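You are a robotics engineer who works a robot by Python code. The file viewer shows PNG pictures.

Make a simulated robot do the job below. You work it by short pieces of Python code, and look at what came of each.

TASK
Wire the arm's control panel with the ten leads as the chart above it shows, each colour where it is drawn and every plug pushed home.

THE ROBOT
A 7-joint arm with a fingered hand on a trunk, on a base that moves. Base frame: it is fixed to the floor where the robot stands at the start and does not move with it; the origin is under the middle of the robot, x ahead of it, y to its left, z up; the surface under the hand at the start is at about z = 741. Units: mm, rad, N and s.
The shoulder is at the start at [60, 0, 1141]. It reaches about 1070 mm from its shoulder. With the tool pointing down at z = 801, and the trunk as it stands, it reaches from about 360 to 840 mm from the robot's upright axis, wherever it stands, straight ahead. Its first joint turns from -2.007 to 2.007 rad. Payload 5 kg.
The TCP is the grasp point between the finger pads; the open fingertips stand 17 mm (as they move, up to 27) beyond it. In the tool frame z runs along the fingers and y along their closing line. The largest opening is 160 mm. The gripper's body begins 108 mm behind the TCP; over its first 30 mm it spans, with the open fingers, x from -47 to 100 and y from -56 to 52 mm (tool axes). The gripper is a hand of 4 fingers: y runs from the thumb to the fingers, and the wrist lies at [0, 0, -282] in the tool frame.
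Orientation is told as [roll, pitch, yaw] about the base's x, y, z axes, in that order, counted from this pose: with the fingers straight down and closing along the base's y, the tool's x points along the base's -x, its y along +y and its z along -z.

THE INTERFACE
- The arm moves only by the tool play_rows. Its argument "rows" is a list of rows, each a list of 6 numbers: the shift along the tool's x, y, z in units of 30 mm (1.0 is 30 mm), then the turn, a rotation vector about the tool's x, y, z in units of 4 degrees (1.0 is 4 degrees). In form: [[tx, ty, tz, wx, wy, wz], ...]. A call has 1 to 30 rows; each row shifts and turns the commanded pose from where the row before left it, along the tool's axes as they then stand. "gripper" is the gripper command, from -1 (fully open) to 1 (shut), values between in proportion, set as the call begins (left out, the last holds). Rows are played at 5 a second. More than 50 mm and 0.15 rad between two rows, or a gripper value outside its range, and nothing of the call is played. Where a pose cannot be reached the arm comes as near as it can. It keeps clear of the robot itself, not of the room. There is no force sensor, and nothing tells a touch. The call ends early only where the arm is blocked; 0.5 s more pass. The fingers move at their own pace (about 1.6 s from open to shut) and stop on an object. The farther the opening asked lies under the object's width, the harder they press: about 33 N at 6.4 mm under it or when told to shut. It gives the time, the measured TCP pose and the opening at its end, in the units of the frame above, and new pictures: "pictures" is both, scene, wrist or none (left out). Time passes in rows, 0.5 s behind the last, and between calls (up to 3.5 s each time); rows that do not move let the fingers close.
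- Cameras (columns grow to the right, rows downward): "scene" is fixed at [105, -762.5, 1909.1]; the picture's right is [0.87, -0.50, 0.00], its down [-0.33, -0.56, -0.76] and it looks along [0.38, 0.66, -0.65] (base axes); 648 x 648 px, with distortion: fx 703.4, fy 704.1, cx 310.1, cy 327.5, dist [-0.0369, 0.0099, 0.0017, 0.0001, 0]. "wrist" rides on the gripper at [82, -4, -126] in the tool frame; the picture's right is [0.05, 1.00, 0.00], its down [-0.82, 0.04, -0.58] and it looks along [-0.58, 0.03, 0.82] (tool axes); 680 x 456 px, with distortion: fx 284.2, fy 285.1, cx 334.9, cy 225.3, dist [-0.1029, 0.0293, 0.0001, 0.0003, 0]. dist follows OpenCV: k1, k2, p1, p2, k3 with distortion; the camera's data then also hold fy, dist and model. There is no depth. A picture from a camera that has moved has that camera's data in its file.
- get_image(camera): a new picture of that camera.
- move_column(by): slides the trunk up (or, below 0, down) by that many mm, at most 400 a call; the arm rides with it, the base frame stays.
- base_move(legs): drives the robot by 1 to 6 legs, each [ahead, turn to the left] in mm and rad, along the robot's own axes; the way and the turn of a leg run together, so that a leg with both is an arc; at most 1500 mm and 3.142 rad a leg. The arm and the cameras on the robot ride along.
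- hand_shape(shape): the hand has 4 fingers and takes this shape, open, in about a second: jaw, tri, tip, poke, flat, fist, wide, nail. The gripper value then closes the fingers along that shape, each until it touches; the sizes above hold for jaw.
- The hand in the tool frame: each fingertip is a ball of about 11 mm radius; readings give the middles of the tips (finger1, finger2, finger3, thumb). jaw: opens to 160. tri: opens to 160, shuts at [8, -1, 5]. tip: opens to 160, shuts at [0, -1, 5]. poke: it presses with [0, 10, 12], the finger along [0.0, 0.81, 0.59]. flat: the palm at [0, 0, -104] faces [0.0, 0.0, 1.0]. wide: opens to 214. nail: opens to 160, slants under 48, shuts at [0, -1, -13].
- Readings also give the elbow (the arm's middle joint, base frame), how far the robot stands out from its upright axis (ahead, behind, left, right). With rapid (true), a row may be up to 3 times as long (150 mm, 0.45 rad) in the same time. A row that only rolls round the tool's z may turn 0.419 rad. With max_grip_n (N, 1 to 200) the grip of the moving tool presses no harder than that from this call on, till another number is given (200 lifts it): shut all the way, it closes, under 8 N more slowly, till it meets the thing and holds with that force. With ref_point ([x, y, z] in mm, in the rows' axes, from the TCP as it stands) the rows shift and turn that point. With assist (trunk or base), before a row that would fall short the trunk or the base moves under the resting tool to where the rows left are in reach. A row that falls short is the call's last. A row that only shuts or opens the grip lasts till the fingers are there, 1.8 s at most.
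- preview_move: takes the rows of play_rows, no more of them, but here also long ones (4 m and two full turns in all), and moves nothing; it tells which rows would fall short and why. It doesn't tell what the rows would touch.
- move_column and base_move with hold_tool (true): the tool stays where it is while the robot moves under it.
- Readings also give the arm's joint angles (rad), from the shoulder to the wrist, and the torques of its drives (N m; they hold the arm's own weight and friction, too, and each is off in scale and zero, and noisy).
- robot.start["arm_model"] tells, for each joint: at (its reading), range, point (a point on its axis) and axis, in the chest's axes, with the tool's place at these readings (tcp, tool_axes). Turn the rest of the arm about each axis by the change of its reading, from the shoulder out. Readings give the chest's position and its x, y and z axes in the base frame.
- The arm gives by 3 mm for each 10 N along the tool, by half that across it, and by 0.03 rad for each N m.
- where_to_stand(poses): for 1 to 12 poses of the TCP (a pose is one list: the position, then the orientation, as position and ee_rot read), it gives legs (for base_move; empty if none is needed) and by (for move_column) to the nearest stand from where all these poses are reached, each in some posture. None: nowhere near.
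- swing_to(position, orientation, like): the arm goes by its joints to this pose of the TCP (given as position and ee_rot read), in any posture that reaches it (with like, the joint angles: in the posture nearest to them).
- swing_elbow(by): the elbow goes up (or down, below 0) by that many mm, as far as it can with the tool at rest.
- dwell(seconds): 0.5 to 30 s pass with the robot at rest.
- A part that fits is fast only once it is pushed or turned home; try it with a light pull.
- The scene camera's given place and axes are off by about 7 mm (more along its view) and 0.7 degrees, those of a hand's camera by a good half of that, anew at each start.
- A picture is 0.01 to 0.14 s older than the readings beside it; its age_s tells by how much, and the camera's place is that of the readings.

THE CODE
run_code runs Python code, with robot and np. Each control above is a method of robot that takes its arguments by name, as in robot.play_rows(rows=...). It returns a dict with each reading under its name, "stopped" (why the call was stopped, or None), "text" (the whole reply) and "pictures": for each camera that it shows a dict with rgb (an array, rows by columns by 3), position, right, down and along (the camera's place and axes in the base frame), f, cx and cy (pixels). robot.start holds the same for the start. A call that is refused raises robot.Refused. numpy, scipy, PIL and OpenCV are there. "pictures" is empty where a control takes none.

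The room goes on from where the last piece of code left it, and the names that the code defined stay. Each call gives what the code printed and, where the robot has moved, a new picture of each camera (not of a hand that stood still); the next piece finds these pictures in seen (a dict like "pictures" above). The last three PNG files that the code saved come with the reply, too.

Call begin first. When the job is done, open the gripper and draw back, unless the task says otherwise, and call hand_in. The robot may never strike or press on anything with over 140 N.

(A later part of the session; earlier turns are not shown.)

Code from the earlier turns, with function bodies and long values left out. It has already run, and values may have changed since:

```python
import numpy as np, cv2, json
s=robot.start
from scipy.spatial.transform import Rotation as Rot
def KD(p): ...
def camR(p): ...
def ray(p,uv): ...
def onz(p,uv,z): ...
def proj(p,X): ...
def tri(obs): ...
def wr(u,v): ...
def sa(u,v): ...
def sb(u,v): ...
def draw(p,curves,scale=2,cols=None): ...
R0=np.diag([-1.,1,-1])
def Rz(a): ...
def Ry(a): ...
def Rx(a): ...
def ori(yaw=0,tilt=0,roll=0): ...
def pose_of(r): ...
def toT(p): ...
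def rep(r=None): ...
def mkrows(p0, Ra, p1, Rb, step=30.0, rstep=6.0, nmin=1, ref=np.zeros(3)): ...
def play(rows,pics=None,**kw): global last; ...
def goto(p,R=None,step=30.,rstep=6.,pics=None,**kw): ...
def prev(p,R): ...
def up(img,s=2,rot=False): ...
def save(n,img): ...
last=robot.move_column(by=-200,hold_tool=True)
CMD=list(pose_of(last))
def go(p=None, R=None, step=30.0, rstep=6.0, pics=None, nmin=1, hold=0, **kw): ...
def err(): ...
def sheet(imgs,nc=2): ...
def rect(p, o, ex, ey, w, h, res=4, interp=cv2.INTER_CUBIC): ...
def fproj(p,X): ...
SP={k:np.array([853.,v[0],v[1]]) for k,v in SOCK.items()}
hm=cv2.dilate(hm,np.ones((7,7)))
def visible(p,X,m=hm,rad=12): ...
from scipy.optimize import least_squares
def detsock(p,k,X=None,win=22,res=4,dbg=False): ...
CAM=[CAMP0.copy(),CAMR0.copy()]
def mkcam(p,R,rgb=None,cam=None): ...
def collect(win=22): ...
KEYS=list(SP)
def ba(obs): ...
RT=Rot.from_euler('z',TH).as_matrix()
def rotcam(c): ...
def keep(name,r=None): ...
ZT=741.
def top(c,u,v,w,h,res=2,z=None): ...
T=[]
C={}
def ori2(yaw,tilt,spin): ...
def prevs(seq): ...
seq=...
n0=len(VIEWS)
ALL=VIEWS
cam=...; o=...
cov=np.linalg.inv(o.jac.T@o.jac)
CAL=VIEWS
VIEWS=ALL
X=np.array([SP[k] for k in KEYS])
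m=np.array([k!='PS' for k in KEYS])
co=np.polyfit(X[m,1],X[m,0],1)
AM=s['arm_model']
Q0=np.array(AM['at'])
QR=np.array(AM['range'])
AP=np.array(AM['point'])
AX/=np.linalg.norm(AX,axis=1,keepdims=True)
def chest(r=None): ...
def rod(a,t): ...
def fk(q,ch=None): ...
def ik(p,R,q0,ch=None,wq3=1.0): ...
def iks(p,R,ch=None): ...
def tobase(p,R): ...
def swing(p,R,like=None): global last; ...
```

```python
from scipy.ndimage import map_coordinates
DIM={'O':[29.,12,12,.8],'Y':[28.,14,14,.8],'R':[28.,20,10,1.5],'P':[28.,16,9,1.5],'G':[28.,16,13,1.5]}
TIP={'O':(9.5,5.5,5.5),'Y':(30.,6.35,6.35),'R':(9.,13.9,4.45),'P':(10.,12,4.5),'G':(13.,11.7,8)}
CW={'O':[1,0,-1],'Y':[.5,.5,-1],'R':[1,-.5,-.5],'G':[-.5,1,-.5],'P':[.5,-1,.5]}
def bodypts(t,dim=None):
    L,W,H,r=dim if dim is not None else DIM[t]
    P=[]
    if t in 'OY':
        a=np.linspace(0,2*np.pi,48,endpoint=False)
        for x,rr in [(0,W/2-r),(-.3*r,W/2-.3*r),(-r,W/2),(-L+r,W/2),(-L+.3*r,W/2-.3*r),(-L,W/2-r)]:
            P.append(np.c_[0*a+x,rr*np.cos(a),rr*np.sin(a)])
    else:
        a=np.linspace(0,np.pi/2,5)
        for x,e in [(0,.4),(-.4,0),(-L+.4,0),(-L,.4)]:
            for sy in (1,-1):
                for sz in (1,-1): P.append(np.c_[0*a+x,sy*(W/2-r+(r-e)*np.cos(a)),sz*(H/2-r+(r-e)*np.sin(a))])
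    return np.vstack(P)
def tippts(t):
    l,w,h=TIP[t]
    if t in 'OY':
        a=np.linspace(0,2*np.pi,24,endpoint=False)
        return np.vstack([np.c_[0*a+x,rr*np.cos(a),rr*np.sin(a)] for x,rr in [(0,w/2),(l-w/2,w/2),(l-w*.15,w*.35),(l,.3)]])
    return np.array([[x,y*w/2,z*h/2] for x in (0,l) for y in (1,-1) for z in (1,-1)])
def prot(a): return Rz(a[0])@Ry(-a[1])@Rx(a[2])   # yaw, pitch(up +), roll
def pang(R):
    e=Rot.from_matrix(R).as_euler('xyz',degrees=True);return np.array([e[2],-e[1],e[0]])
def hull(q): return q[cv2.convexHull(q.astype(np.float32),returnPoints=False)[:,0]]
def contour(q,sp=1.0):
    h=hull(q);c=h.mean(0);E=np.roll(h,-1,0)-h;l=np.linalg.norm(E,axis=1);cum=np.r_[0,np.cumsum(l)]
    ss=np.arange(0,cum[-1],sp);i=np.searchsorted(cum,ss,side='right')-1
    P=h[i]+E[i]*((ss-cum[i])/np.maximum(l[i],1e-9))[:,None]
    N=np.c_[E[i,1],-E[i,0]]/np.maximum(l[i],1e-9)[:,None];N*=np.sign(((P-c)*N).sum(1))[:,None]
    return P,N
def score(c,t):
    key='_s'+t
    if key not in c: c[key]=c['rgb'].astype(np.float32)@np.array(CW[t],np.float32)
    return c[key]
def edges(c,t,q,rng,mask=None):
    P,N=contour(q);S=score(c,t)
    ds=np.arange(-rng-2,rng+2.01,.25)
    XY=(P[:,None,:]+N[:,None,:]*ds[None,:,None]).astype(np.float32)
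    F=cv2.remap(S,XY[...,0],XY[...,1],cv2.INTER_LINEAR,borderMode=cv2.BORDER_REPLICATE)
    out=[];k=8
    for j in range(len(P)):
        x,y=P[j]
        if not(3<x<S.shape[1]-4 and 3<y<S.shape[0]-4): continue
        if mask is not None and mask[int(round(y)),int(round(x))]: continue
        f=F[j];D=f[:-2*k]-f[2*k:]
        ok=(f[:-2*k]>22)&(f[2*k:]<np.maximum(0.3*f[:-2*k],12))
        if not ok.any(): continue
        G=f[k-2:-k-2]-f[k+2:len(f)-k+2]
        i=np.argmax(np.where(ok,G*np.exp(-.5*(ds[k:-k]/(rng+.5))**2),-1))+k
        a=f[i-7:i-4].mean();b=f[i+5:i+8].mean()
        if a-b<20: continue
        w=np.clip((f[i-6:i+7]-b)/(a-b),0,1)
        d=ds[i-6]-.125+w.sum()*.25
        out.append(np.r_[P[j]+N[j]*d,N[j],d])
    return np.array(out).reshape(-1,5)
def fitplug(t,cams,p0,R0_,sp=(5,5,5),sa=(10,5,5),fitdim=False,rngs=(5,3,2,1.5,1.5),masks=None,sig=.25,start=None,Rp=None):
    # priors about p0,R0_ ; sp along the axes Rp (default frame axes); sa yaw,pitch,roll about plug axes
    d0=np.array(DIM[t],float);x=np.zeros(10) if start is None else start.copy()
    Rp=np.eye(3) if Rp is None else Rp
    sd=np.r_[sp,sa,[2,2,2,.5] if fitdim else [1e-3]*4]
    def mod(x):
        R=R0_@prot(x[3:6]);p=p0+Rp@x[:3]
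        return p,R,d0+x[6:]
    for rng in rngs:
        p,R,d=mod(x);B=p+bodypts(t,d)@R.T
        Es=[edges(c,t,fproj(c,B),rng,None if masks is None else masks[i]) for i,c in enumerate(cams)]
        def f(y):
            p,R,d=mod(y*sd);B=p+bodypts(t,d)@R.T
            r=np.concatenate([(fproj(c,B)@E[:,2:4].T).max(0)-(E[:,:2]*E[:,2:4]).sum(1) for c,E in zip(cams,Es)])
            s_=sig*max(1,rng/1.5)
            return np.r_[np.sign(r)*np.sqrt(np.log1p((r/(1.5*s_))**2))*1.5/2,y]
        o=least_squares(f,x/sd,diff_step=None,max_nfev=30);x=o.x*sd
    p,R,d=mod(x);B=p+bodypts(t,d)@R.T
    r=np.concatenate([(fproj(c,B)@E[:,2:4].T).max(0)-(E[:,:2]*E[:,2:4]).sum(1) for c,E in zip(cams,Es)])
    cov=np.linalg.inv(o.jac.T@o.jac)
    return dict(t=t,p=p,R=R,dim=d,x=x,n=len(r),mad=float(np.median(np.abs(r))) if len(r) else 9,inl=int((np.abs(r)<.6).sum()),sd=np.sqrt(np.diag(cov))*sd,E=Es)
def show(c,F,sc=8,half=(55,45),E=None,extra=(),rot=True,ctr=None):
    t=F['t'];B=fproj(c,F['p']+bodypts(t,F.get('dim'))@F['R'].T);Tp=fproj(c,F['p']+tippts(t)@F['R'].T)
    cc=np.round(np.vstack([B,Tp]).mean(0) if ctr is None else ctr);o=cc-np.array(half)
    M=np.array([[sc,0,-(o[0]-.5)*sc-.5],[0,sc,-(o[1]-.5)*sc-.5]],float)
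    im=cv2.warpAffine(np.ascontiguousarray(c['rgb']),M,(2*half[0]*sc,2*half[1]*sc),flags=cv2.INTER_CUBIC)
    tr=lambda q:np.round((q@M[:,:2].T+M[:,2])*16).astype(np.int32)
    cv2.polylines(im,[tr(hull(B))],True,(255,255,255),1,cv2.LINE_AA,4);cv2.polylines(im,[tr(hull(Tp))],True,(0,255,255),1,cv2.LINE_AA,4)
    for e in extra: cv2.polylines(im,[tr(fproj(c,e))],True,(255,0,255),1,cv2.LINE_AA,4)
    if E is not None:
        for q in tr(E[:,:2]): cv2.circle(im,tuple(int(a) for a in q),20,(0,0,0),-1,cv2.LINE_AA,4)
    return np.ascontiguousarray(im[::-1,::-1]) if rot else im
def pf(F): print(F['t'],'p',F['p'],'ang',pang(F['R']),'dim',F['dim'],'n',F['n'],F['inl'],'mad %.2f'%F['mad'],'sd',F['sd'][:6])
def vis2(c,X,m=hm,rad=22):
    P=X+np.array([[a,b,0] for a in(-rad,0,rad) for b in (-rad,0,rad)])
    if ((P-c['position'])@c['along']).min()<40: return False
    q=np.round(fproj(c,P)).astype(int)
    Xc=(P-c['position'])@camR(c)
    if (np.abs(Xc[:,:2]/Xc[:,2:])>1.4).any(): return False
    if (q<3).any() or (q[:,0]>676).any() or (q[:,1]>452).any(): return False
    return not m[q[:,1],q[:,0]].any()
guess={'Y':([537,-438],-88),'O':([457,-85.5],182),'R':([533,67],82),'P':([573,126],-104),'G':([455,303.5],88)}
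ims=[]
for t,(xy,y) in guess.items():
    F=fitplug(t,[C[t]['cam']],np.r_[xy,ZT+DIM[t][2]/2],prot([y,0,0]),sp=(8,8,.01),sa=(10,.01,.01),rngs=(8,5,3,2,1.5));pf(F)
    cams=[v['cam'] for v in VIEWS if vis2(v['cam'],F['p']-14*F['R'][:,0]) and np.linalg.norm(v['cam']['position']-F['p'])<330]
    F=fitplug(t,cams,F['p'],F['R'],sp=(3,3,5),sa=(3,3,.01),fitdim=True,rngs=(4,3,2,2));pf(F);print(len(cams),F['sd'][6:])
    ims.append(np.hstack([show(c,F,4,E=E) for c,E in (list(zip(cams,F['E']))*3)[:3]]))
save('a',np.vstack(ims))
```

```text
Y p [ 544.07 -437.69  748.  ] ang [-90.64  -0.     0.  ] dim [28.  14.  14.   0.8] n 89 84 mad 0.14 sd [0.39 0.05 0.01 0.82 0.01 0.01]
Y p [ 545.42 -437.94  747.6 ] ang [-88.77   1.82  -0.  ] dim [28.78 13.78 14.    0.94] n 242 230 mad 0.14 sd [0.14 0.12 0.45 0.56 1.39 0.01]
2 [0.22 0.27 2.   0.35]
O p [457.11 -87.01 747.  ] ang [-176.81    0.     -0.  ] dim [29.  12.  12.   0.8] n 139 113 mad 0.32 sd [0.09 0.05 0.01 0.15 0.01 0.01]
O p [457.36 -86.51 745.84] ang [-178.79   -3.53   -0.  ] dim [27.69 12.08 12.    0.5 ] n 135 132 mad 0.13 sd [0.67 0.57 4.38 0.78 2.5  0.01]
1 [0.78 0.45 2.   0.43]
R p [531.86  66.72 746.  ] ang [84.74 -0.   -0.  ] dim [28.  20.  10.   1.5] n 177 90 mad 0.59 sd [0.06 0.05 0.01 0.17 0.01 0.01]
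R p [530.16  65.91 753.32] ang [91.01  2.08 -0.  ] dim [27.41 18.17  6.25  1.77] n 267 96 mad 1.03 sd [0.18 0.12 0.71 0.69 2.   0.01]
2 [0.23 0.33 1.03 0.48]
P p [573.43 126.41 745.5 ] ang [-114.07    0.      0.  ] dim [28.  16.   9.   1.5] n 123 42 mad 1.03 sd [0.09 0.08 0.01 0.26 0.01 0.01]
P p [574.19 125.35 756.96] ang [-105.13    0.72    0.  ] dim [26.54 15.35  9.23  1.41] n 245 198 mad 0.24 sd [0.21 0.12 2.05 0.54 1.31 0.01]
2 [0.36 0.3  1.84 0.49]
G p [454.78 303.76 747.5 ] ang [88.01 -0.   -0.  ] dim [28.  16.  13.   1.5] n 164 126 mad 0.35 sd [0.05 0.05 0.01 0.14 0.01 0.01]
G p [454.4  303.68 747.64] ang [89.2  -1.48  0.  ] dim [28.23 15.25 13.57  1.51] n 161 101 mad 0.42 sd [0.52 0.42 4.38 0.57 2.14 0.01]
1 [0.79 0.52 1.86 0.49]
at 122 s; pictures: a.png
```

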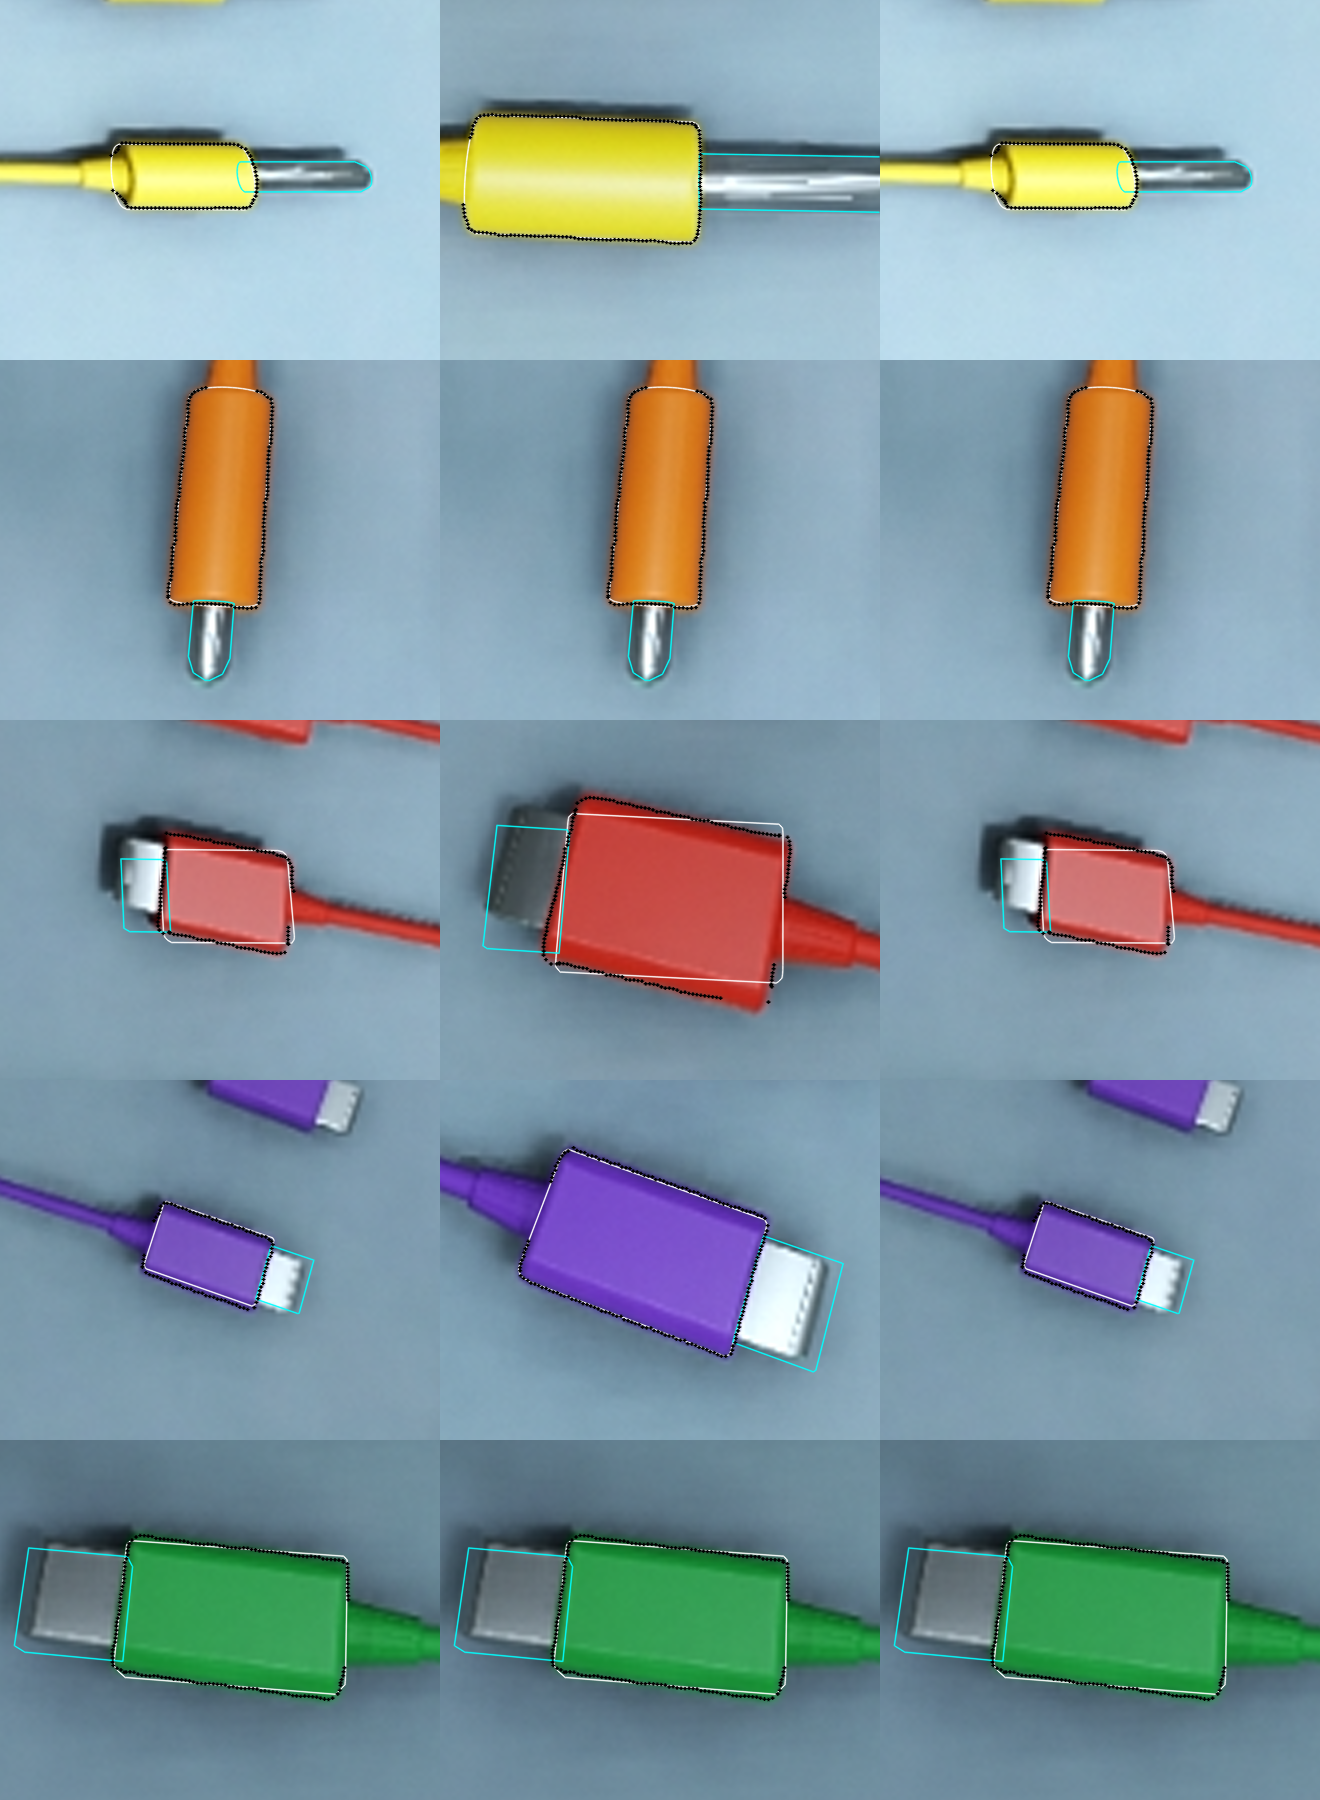

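```python
def contour(q,sp=1.0):
    idx=cv2.convexHull(q.astype(np.float32),returnPoints=False)[:,0];h=q[idx]
    c=h.mean(0);E=np.roll(h,-1,0)-h;l=np.linalg.norm(E,axis=1);cum=np.r_[0,np.cumsum(l)]
    ss=np.arange(0,cum[-1],sp);i=np.searchsorted(cum,ss,side='right')-1
    fr=(ss-cum[i])/np.maximum(l[i],1e-9)
    P=h[i]+E[i]*fr[:,None]
    N=np.c_[E[i,1],-E[i,0]]/np.maximum(l[i],1e-9)[:,None];N*=np.sign(((P-c)*N).sum(1))[:,None]
    return P,N,idx[i],np.roll(idx,-1)[i],fr
def edges(c,t,q,rng,mask=None):
    P,N,I,J,FR=contour(q);S=score(c,t)
    ds=np.arange(-rng-2,rng+2.01,.25)
    XY=(P[:,None,:]+N[:,None,:]*ds[None,:,None]).astype(np.float32)
    F=cv2.remap(S,XY[...,0],XY[...,1],cv2.INTER_LINEAR,borderMode=cv2.BORDER_REPLICATE)
    out=[];k=8
    for j in range(len(P)):
        x,y=P[j]
        if not(3<x<S.shape[1]-4 and 3<y<S.shape[0]-4): continue
        if mask is not None and mask[int(round(y)),int(round(x))]: continue
        f=F[j]
        ok=(f[:-2*k]>18)&(f[2*k:]<np.maximum(0.3*f[:-2*k],12))
        if not ok.any(): continue
        G=f[k-2:-k-2]-f[k+2:len(f)-k+2]
        i=np.argmax(np.where(ok,G*np.exp(-.5*(ds[k:-k]/(rng+.5))**2),-1))+k
        a=f[i-6:i-3].mean();b=f[i+4:i+7].mean()
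        if a-b<16: continue
        w=np.clip((f[i-5:i+6]-b)/(a-b),0,1)
        d=ds[i-5]-.125+w.sum()*.25
        out.append(np.r_[P[j]+N[j]*d,N[j],I[j],J[j],FR[j]])
    return np.array(out).reshape(-1,7)
def eres(q,E):
    P=q[E[:,4].astype(int)]*(1-E[:,6:7])+q[E[:,5].astype(int)]*E[:,6:7]
    return ((P-E[:,:2])*E[:,2:4]).sum(1)
def fitplug(t,cams,p0,R0_,sp=(5,5,5),sa=(10,5,5),fitdim=False,rngs=(5,3,2,1.5,1.5),masks=None,sig=.25,Rp=None,sv=None):
    d0=np.array(DIM[t],float);nv=len(cams)
    Rp=np.eye(3) if Rp is None else Rp
    sd=np.r_[sp,sa,[2,2,2,.3] if fitdim else [1e-3]*4,np.repeat(sv,3) if sv is not None else []];x=np.zeros(len(sd))
    B0=bodypts(t,d0)
    def mod(x):
        R=R0_@prot(x[3:6]);p=p0+Rp@x[:3];d=d0+x[6:10]
        B=p+(bodypts(t,d) if fitdim else B0)@R.T
        return p,R,d,[fproj(c,B+(x[10+3*i:13+3*i] if sv is not None else 0)) for i,c in enumerate(cams)]
    for rng in rngs:
        qs=mod(x)[3]
        Es=[edges(c,t,qs[i],rng,None if masks is None else masks[i]) for i,c in enumerate(cams)]
        s_=sig*max(1,rng/1.5)
        def f(y):
            r=np.concatenate([eres(q,E) for q,E in zip(mod(y*sd)[3],Es)])
            return np.r_[np.sign(r)*np.sqrt(np.log1p((r/(1.5*s_))**2))*1.5/2,y]
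        o=least_squares(f,x/sd+1e-3,max_nfev=30);x=o.x*sd
    p,R,d,qs=mod(x)
    r=np.concatenate([eres(q,E) for q,E in zip(qs,Es)])
    cov=np.linalg.inv(o.jac.T@o.jac)
    return dict(t=t,p=p,R=R,dim=d,x=x,n=len(r),mad=float(np.median(np.abs(r))) if len(r) else 9,inl=int((np.abs(r)<.6).sum()),sd=np.sqrt(np.diag(cov))*sd,E=Es)
PF={}
for t,(xy,y) in guess.items():
    PF[t]=fitplug(t,[C[t]['cam']],np.r_[xy,ZT+DIM[t][2]/2],prot([y,0,0]),sp=(8,8,.01),sa=(10,.01,.01),rngs=(8,5,3,2,1.5));pf(PF[t])
last=robot.move_column(by=-100,hold_tool=True);CMD[0],CMD[1]=pose_of(last)
p=np.array([650,0,900.]);R=ori(0,15);q=iks(p,R)[0];print(q)
swing(p,R,q);rep()
LV={t:[] for t in guess}
for t,poses in [('Y',[([640,-400,800],0,25),([600,-450,790],-60,35)]),('O',[([570,-85,790],0,15),([520,-170,790],-50,25)]),('R',[([620,50,790],0,25),([590,-10,790],-50,30)]),('P',[([660,140,790],0,25),([600,80,790],-70,35)]),('G',[([560,290,790],0,15),([520,240,790],-60,30)])]:
    for p,y,tl in poses:
        go(p,ori(y,tl),pics='both',hold=2);LV[t].append(keep('l'+t));print(t,*err(),last['joint angles'])
        if last['stopped']: raise SystemExit
go([560,240,880],ori(-30,20))
```

```text
Y p [ 543.05 -437.7   748.  ] ang [-91.17  -0.     0.  ] dim [28.  14.  14.   0.8] n 38 34 mad 0.21 sd [0.27 0.05 0.01 1.05 0.01 0.01]
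O p [457.16 -86.6  747.  ] ang [-178.55   -0.      0.  ] dim [29.  12.  12.   0.8] n 140 116 mad 0.21 sd [0.09 0.06 0.01 0.22 0.01 0.01]
R p [532.94  66.62 746.  ] ang [80.55 -0.    0.  ] dim [28.  20.  10.   1.5] n 177 155 mad 0.19 sd [0.05 0.05 0.01 0.17 0.01 0.01]
P p [574.92 125.07 745.5 ] ang [-104.85   -0.     -0.  ] dim [28.  16.   9.   1.5] n 159 91 mad 0.22 sd [0.07 0.05 0.01 0.23 0.01 0.01]
G p [455.24 303.78 747.5 ] ang [86.18  0.   -0.  ] dim [28.  16.  13.   1.5] n 164 158 mad 0.31 sd [0.07 0.04 0.01 0.23 0.01 0.01]
[ 0.01  0.22 -0.    1.55 -0.36  1.3  -1.94]
t=128 p [650.9   -0.77 900.3 ] yaw -0.3 tilt 15.0 roll -0.2 open 158.8 stop None q [0.021, 0.223, 0.012, 1.543, -0.377, 1.316, -1.932]
Y [-1.26 -1.81 -0.2 ] [-0.    0.08  0.07] [0.696, 0.529, -0.045, 1.398, 0.101, 1.072, -2.773]
Y [ 0.15 -0.72  0.1 ] [0.04 0.02 0.14] [0.103, 0.496, -0.665, 1.665, -0.042, 0.586, -1.361]
O [-1.05 -0.28  1.2 ] [-0.11  0.16  0.16] [-0.073, 0.12, -0.298, 1.97, -0.127, 0.939, -2.103]
O [ 1.06 -0.66  0.5 ] [-0.01  0.13 -0.22] [-0.133, 0.007, -0.351, 2.147, -0.632, 0.796, -0.817]
R [-0.71 -0.34  1.4 ] [-0.1   0.08 -0.26] [-0.222, 0.131, -0.127, 2.0, -0.232, 0.672, -1.59]
R [-0.17 -0.32  0.1 ] [ 0.12 -0.35 -0.2 ] [-0.529, 0.164, -0.349, 1.998, -0.817, 0.939, -0.379]
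P [ 0.87  0.15 -0.7 ] [ 0.1   0.31 -0.22] [-0.333, 0.267, -0.073, 1.819, -0.353, 0.749, -1.377]
P [0.37 0.35 0.7 ] [ 0.16 -0.14 -0.04] [-0.738, 0.393, -0.379, 1.735, -0.894, 1.325, -0.075]
G [ 0.16  0.28 -0.8 ] [-0.06 -0.13 -0.11] [-0.597, 0.283, -0.014, 1.752, -0.464, 1.047, -1.157]
G [ 0.74 -0.06  0.7 ] [-0.05 -0.2  -0.17] [-0.935, 0.358, -0.246, 1.73, -0.873, 1.431, -0.017]
at 157 s; pictures: scene, wrist
```

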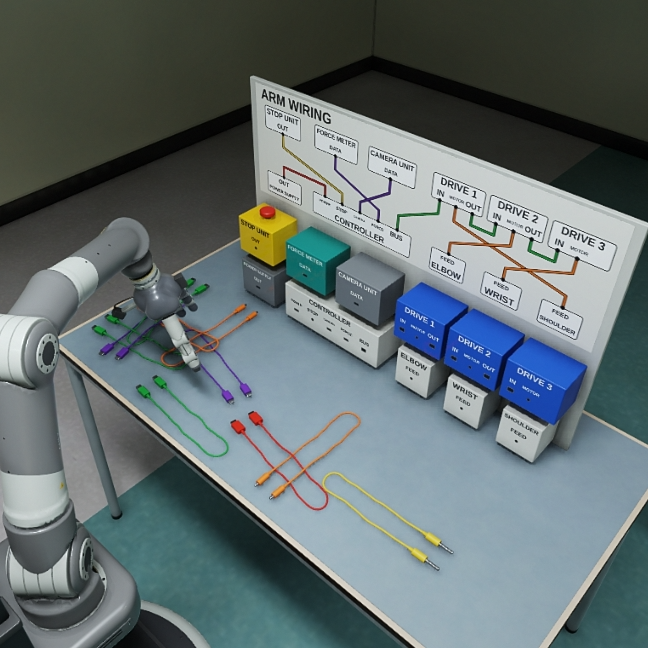

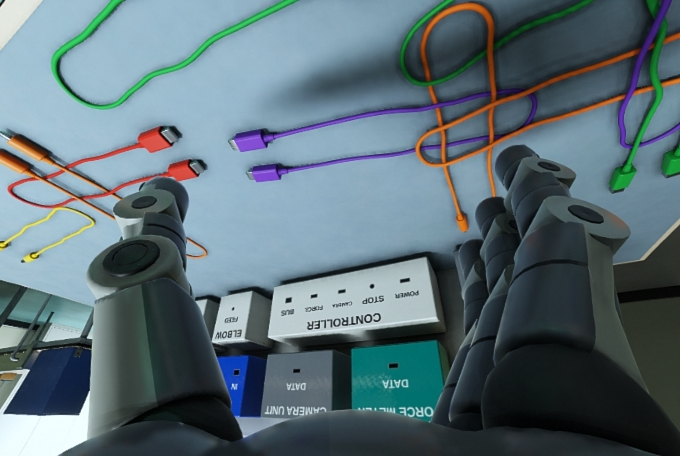

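```python
ims=[]
for t in guess:
    F=PF[t]
    vs=[C[t]]+LV[t]+[v for v in VIEWS if not any(v is w for w in [C[t]]+LV[t]) and vis2(v['cam'],F['p']-14*F['R'][:,0],rad=15) and np.linalg.norm(v['cam']['position']-F['p'])<330]
    cams=[v['cam'] for v in vs]
    F=fitplug(t,cams,F['p'],F['R'],sp=(3,3,5),sa=(3,3,.01),fitdim=True,rngs=(6,4,3,2,2),sv=[.8]*len(cams),masks=[hm]*len(cams));pf(F);print(len(cams),F['sd'][6:10],'table',F['p'][2]-F['dim'][2 if t in 'RPG' else 1]/2)
    PF[t]=F
    ims.append(np.hstack([show(c,dict(F,p=F['p']+F['x'][10+3*i:13+3*i]),4,E=E) for i,(c,E) in enumerate(list(zip(cams,F['E']))[:3])]))
save('a',np.vstack(ims))
```

```text
Y p [ 545.44 -437.25  749.96] ang [-88.95   0.55   0.  ] dim [28.15 13.61 14.    0.84] n 419 417 mad 0.09 sd [0.46 0.67 1.16 0.16 0.78 0.01]
4 [0.26 0.11 2.   0.2 ] table 743.1523017704752
O p [456.9  -86.58 748.63] ang [-178.66   -1.26    0.  ] dim [27.73 12.07 12.    0.68] n 302 292 mad 0.17 sd [0.57 0.7  0.91 0.26 0.31 0.01]
4 [0.24 0.08 2.   0.23] table 742.5956117191346
R p [532.87  65.88 749.74] ang [80.82  1.01  0.  ] dim [27.85 19.71 11.21  2.27] n 758 718 mad 0.17 sd [0.32 0.36 0.54 0.15 0.47 0.01]
7 [0.15 0.09 0.22 0.19] table 744.1355320104782
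P p [573.98 125.06 749.07] ang [-104.9    -0.25   -0.  ] dim [27.83 16.55 11.25  2.08] n 681 664 mad 0.16 sd [0.36 0.37 0.61 0.18 0.42 0.01]
6 [0.15 0.1  0.23 0.19] table 743.4456085376934
G p [455.01 303.8  751.16] ang [85.93 -0.33 -0.  ] dim [27.67 15.42 12.24  1.95] n 287 277 mad 0.17 sd [0.58 0.66 1.94 0.24 1.62 0.01]
3 [0.37 0.23 1.38 0.27] table 745.0440897545508
at 157 s; pictures: a.png
```

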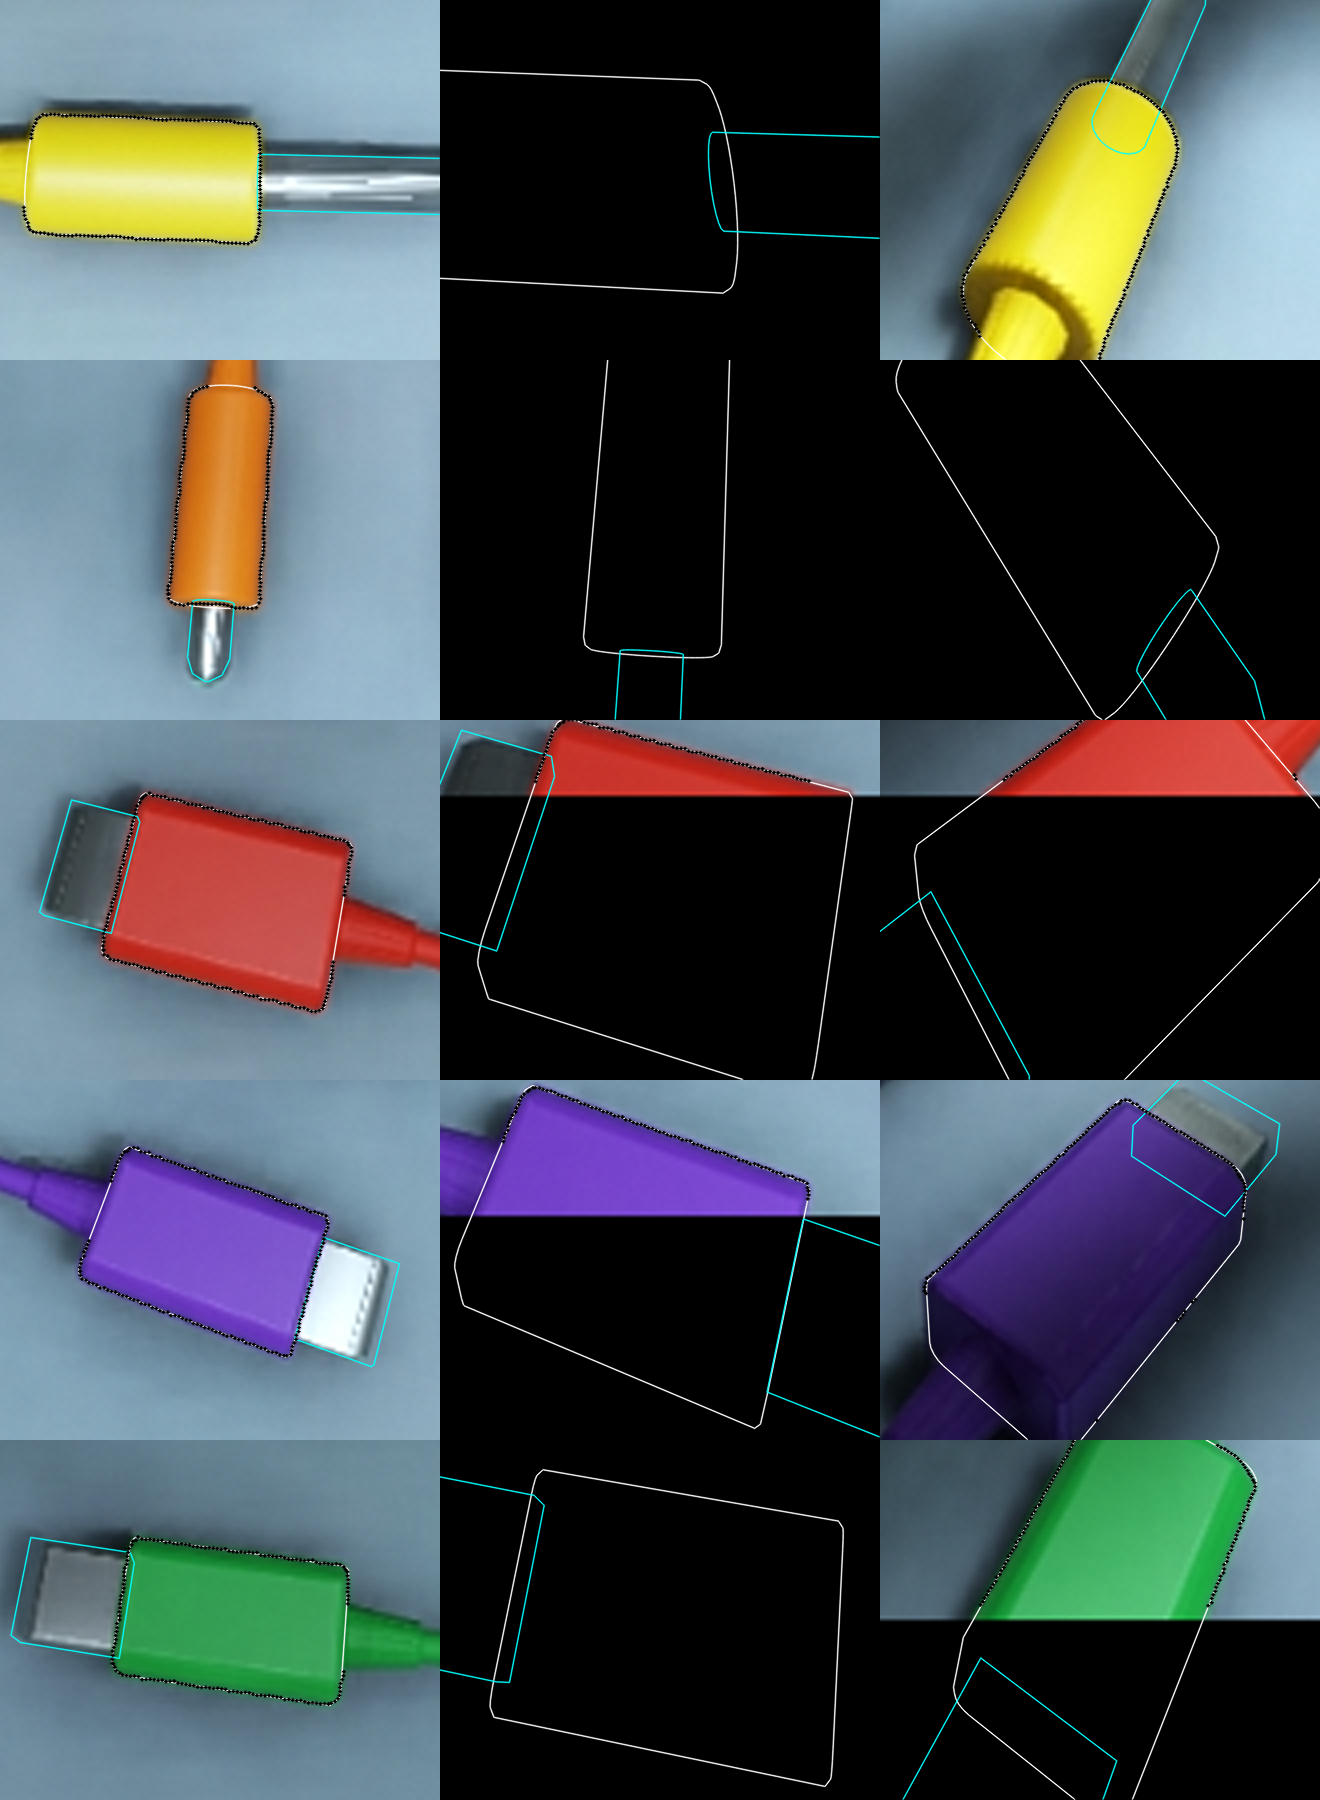

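```python
ZT=743.3
DIM={'O':[27.9,12,12,.7],'Y':[28.,13.8,13.8,.8],'R':[27.9,19.8,11.2,2.3],'P':[27.9,16.6,11.2,2.2],'G':[27.9,15.6,13,2.2]}
TIP['P']=(9.,12,4.5);TIP['G']=(12.,11.7,8)
save('a',top(C['O']['cam'],560,-120,220,170,5,z=ZT+3))
save('b',top(T[0]['cam'],630,440,400,420,3,z=ZT+3))
```

```text
at 157 s; pictures: a.png, b.png
```

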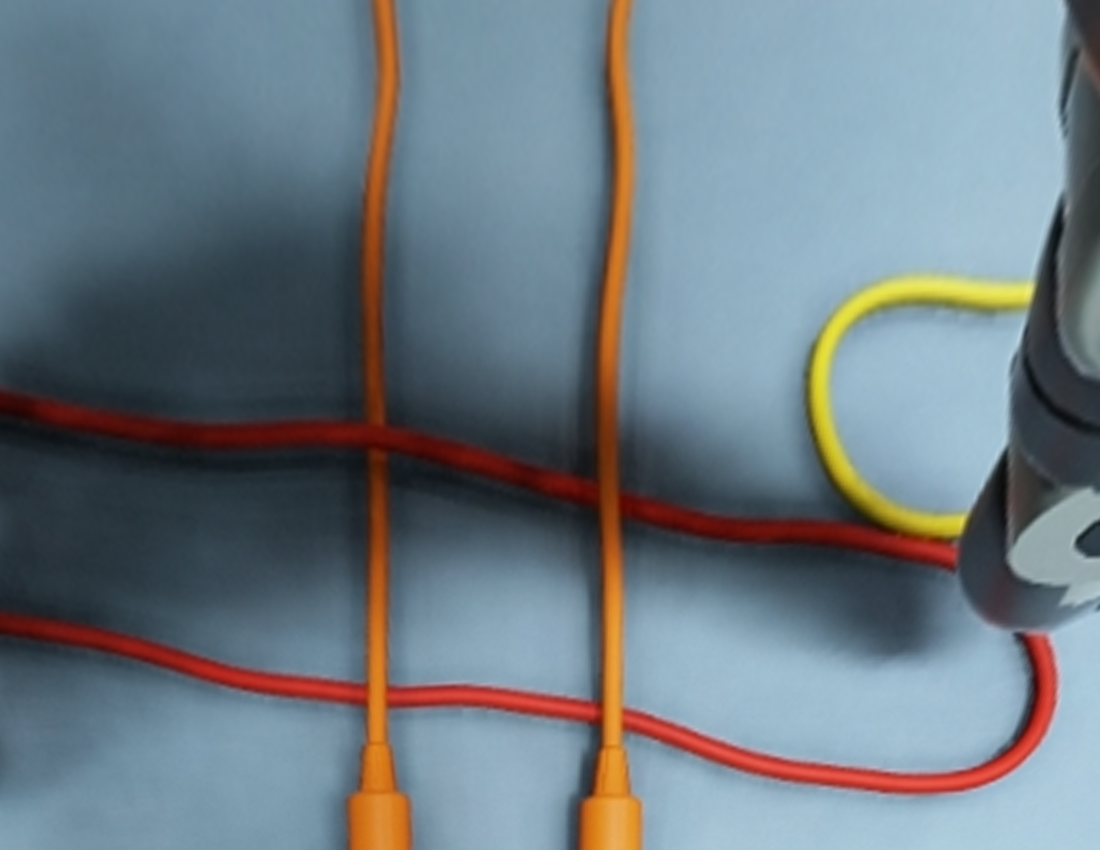

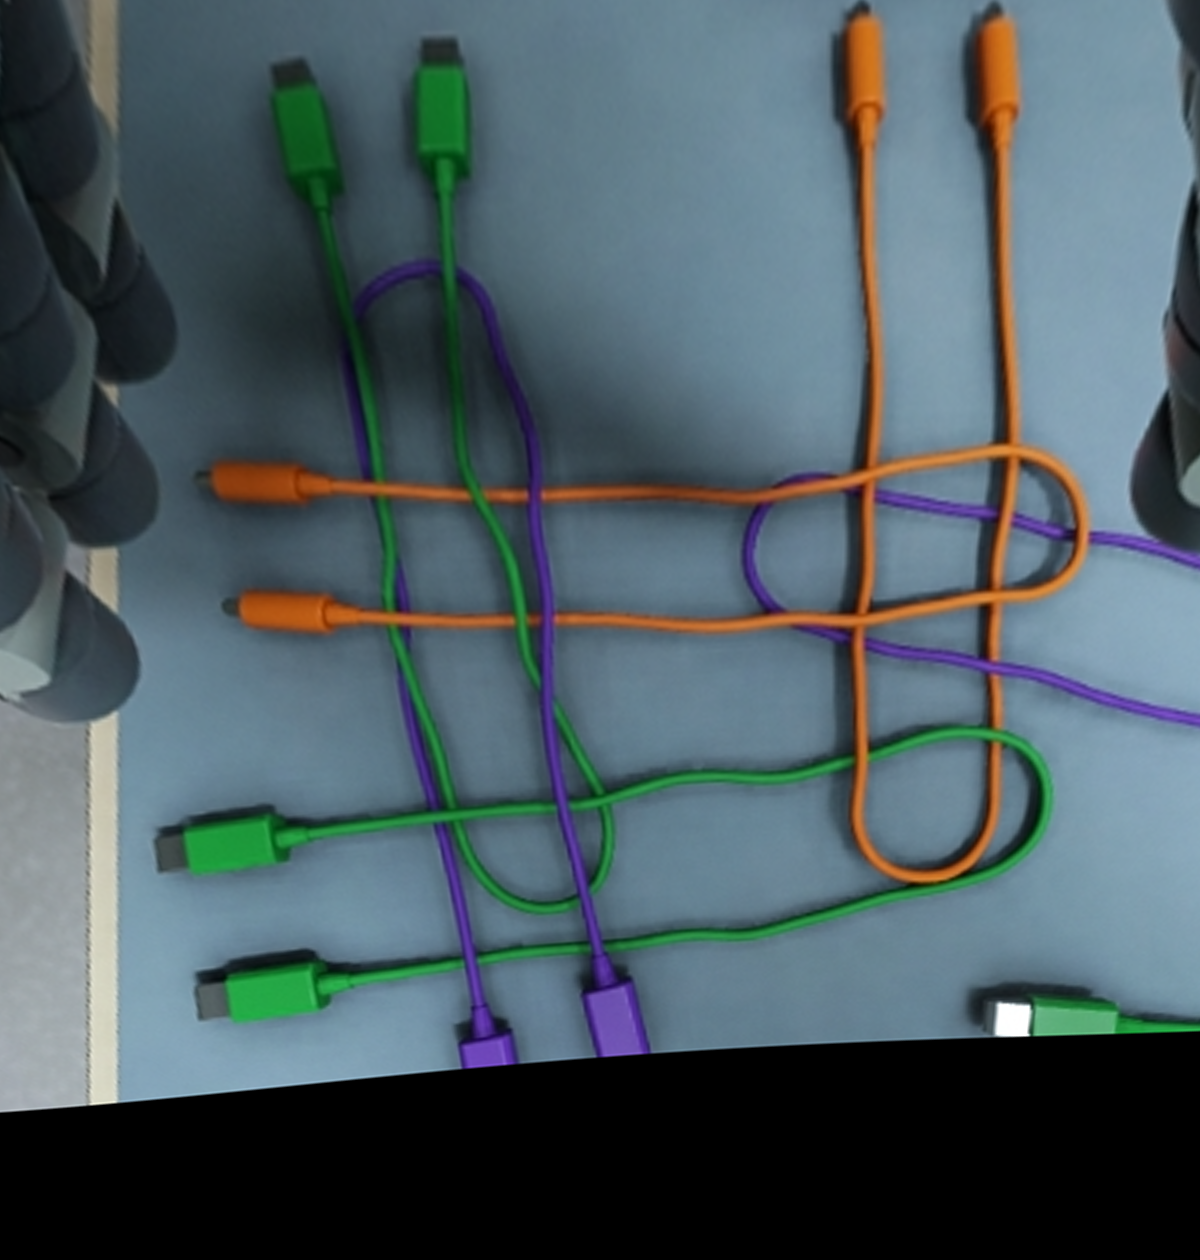

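```python
PC=np.array([0,-1.,5.]);PHI=37.
def gori(yaw,phi=None,pitch=0,roll=0): return prot([yaw,pitch,roll])@Ry(-(PHI if phi is None else phi))@R0@Rx(-3.2)
def gop(pp,R,**kw): return go(np.array(pp,float)-R@PC,R,**kw)
def pinch(r=None):
    p,R=pose_of(r or last);return p+R@PC
def cpinch(): return CMD[0]+CMD[1]@PC
def gv(w): return float(np.clip(1-w/80.,-1,1))
def grip(w,n=4,pics=None,**kw): return go(gripper=gv(w) if w is not None else 1.,hold=n,pics=pics,**kw)
def tips(r=None):
    r=r or last;p,R=pose_of(r);return p+np.array(r['fingertips'])@R.T
def look(nm='v'):
    go(pics='both');return keep(nm)
last=robot.hand_shape(shape='tip')
grip(30,6);print(last['opening'],last['fingertips'])
seq=[([540,0,900],ori(-90,25)),([480,-131,860],gori(180))]
prevs(seq)
for p,R in seq: go(p,R);print(*err(),last['joint angles'])
gop([478,-131,ZT+11+40],gori(180),pics='both',hold=2);v=keep('pre');print(*err(),last['joint angles']);print(tips())
F=fitplug('O',[v['cam']],np.array([457,-131,ZT+6]),prot([180,0,0]),sp=(5,5,.8),sa=(8,1,.01),rngs=(8,5,3,2,1.5));pf(F)
save('a',show(v['cam'],F,E=F['E'][0]))
```

```text
30.0 [[29.3, 124.3, -14.7], [0.5, 25.2, 5.8], [-29.0, 125.3, -14.2], [-0.3, -27.7, 4.2]]
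7 every row is in reach
fingertips at the last pose, as now bent (base frame): [[569.0, -97.0, 859.0], [502.0, -14.0, 856.0], [523.0, -111.0, 895.0], [487.0, 37.0, 855.0]]
[ 0.24 -0.24 -0.3 ] [-0.15 -0.1  -0.12] [-0.588, 0.18, -0.408, 1.658, -0.88, 1.698, -0.246]
[-0.18 -0.55 -1.3 ] [0.22 0.24 0.23] [-0.297, 0.585, -0.757, 1.401, -0.836, 2.381, 0.173]
[ 0.99 -0.8  -1.03] [0.27 0.19 0.31] [-0.297, 0.646, -0.747, 1.482, -0.656, 2.168, 0.318]
[[ 519.1  -255.6   796.24]
 [ 479.92 -158.    793.39]
 [ 472.39 -257.04  831.12]
 [ 478.18 -105.1   793.04]]
O p [ 456.09 -132.17  748.9 ] ang [178.96  -0.12   0.  ] dim [27.9 12.  12.   0.7] n 98 94 mad 0.15 sd [0.8  0.1  0.44 0.28 0.61 0.01]
at 169 s; pictures: scene, wrist, a.png
```

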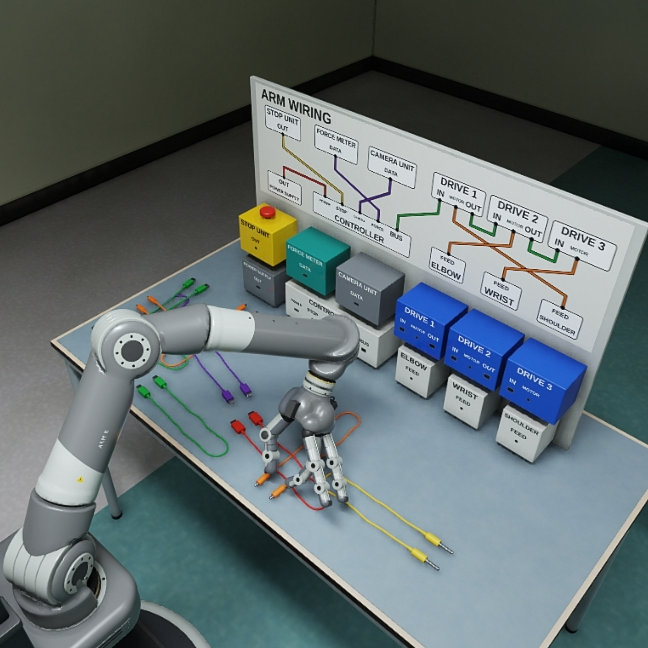

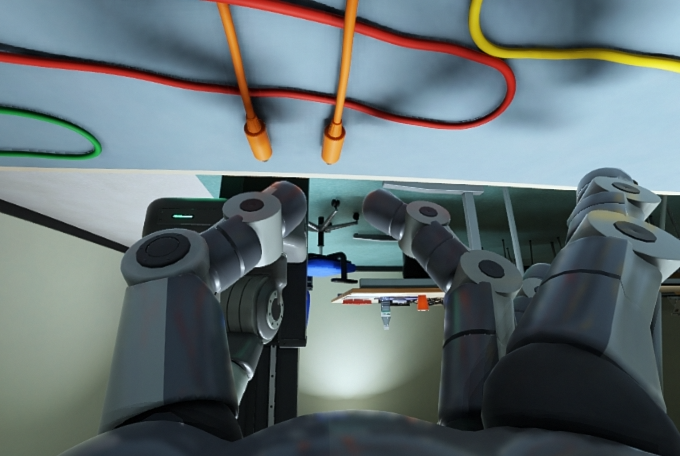

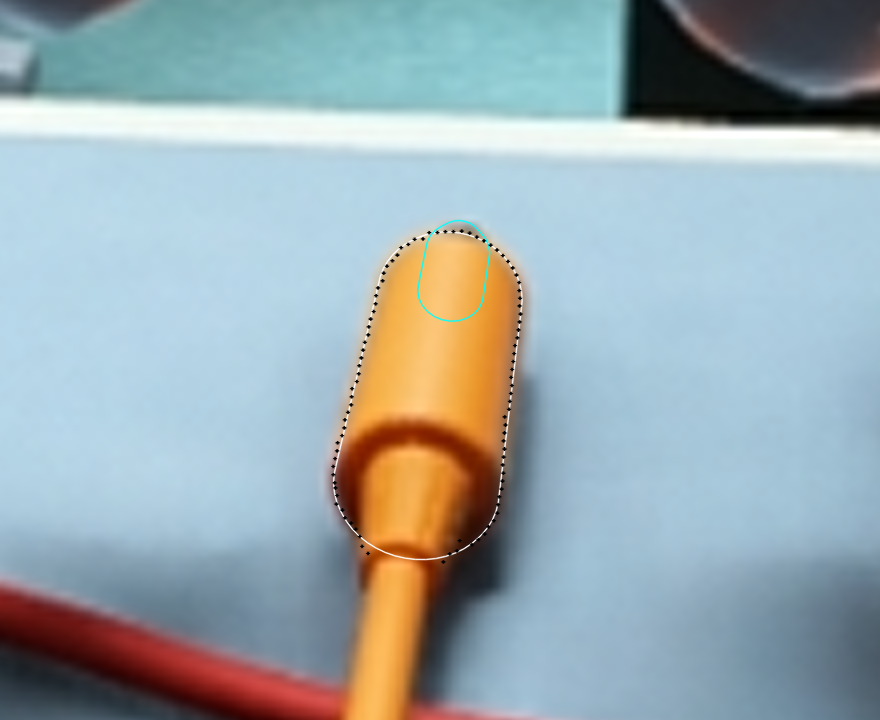

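```python
def rel(d,**kw): return go(CMD[0]+np.array(d,float),**kw)
def force(r0,r1=None):
    r1=r1 or last
    J=fk(r1['joint angles'],chest(r1))[3];dt=np.array(r1['joint torques'])-np.array(r0['joint torques'])
    return -np.linalg.lstsq(J[:3].T/1000,dt,rcond=None)[0]
tgt=F['p']-20*F['R'][:,0];d=tgt-pinch();d[2]=0
R=gori(pang(F['R'])[0])
pp=cpinch()+d;pp[2]=ZT+11+6
gop(pp,R,step=10,hold=2);r0=last
for k in range(8):
    rel([0,0,-1],hold=1);f=force(r0)
    print('cmd %.1f'%(cpinch()[2]-ZT),'meas %.1f'%(pinch()[2]-ZT),'F',f,tips()[:,2]-ZT,last['joint torques'])
    if f[2]>4: break
v=look()
```

```text
cmd 16.0 meas 16.0 F [-0.96  0.41  2.  ] [19.93 16.26 54.68 15.53] [-1.09, -17.25, -5.5, -8.46, -0.78, 0.11, 0.01]
cmd 15.0 meas 15.7 F [-0.99  0.1   3.1 ] [19.2  15.88 53.99 15.71] [-1.26, -17.0, -5.11, -8.14, -0.6, -0.14, 0.05]
cmd 14.0 meas 15.9 F [-0.88  0.21  4.13] [19.24 16.04 53.98 15.95] [-1.33, -16.46, -5.23, -7.98, -0.54, -0.04, 0.05]
at 173 s; pictures: scene, wrist
```

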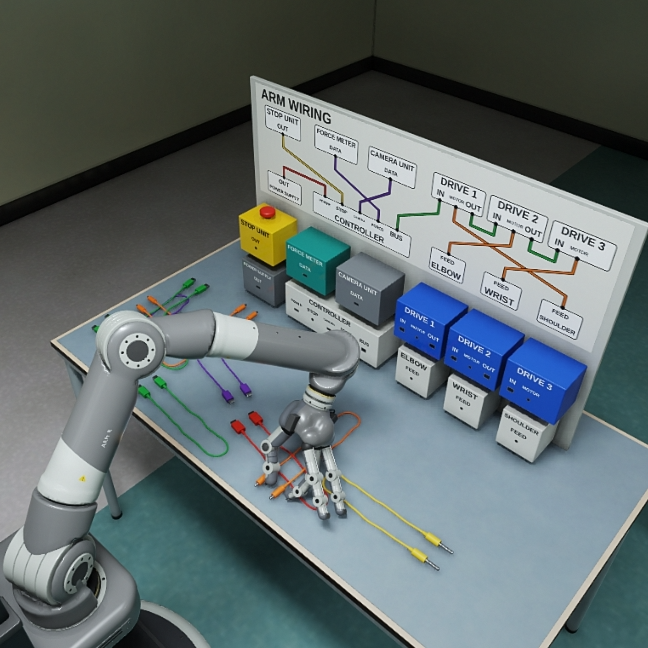

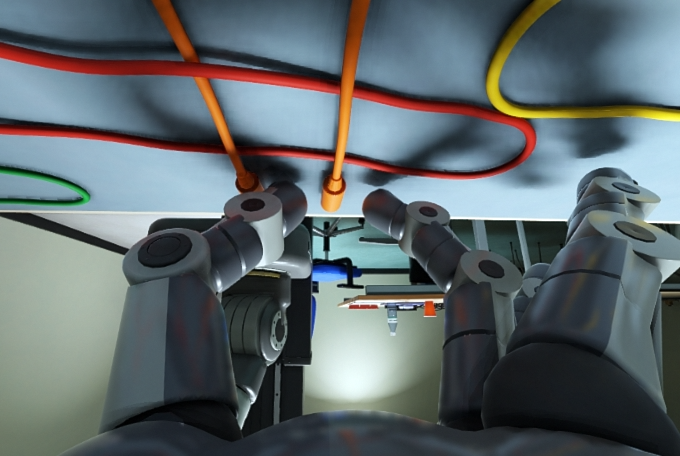

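```python
def zoom(v,x0,y0,x1,y1,sc=5,cam='wrist',rot=True):
    return up(v[cam]['rgb'][y0:y1,x0:x1],sc,rot and cam=='wrist')
F2=fitplug('O',[v['cam']],F['p'],F['R'],sp=(2,2,3),sa=(2,.5,.01),rngs=(5,3,2,1.5));pf(F2)
im=up(v['wrist']['rgb'][130:290,190:470],5)
for P in tips():
    c=v['cam'];q=fproj(c,P);rr=11*c['f']/np.linalg.norm(P-c['position'])
    cv2.circle(im,(int((q[0]-190+.5)*5),int((q[1]-130+.5)*5)),int(rr*5),(255,255,0),1,cv2.LINE_AA)
    cv2.circle(im,tuple(int(a) for a in (fproj(c,np.r_[P[:2],ZT])-[189.5,129.5])*5),4,(255,0,0),-1)
save('a',im[::-1,::-1].copy());save('b',zoom(v,230,400,370,540,7,'scene'))
for k in range(3):
    rel([0,0,1],hold=1,pics='wrist');w=keep('x');F3=fitplug('O',[dict(v['cam'],rgb=w['wrist']['rgb'],_sO=score(w['cam'],'O'))],F2['p'],F['R'],sp=(.05,1,3),sa=(2,.01,.01),rngs=(5,3,2,1.5))
    print(cpinch()[2]-ZT,pinch()[2]-ZT,F3['p']-F2['p'],force(r0))
```

```text
O p [ 454.74 -132.21  749.45] ang [178.8   -0.43  -0.  ] dim [27.9 12.  12.   0.7] n 94 93 mad 0.11 sd [0.77 0.08 0.29 0.24 0.38 0.01]
15.0 15.673270948728828 [-0.    0.28  0.25] [-0.67 -0.52  3.61]
16.0 16.372691556640916 [ 0.   -0.21 -0.59] [ 0.54 -0.56  1.  ]
17.0 17.372691556640916 [ 0.   -0.22 -1.5 ] [-0.43  0.35  1.22]
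at 175 s; pictures: scene, wrist, a.png, b.png
```

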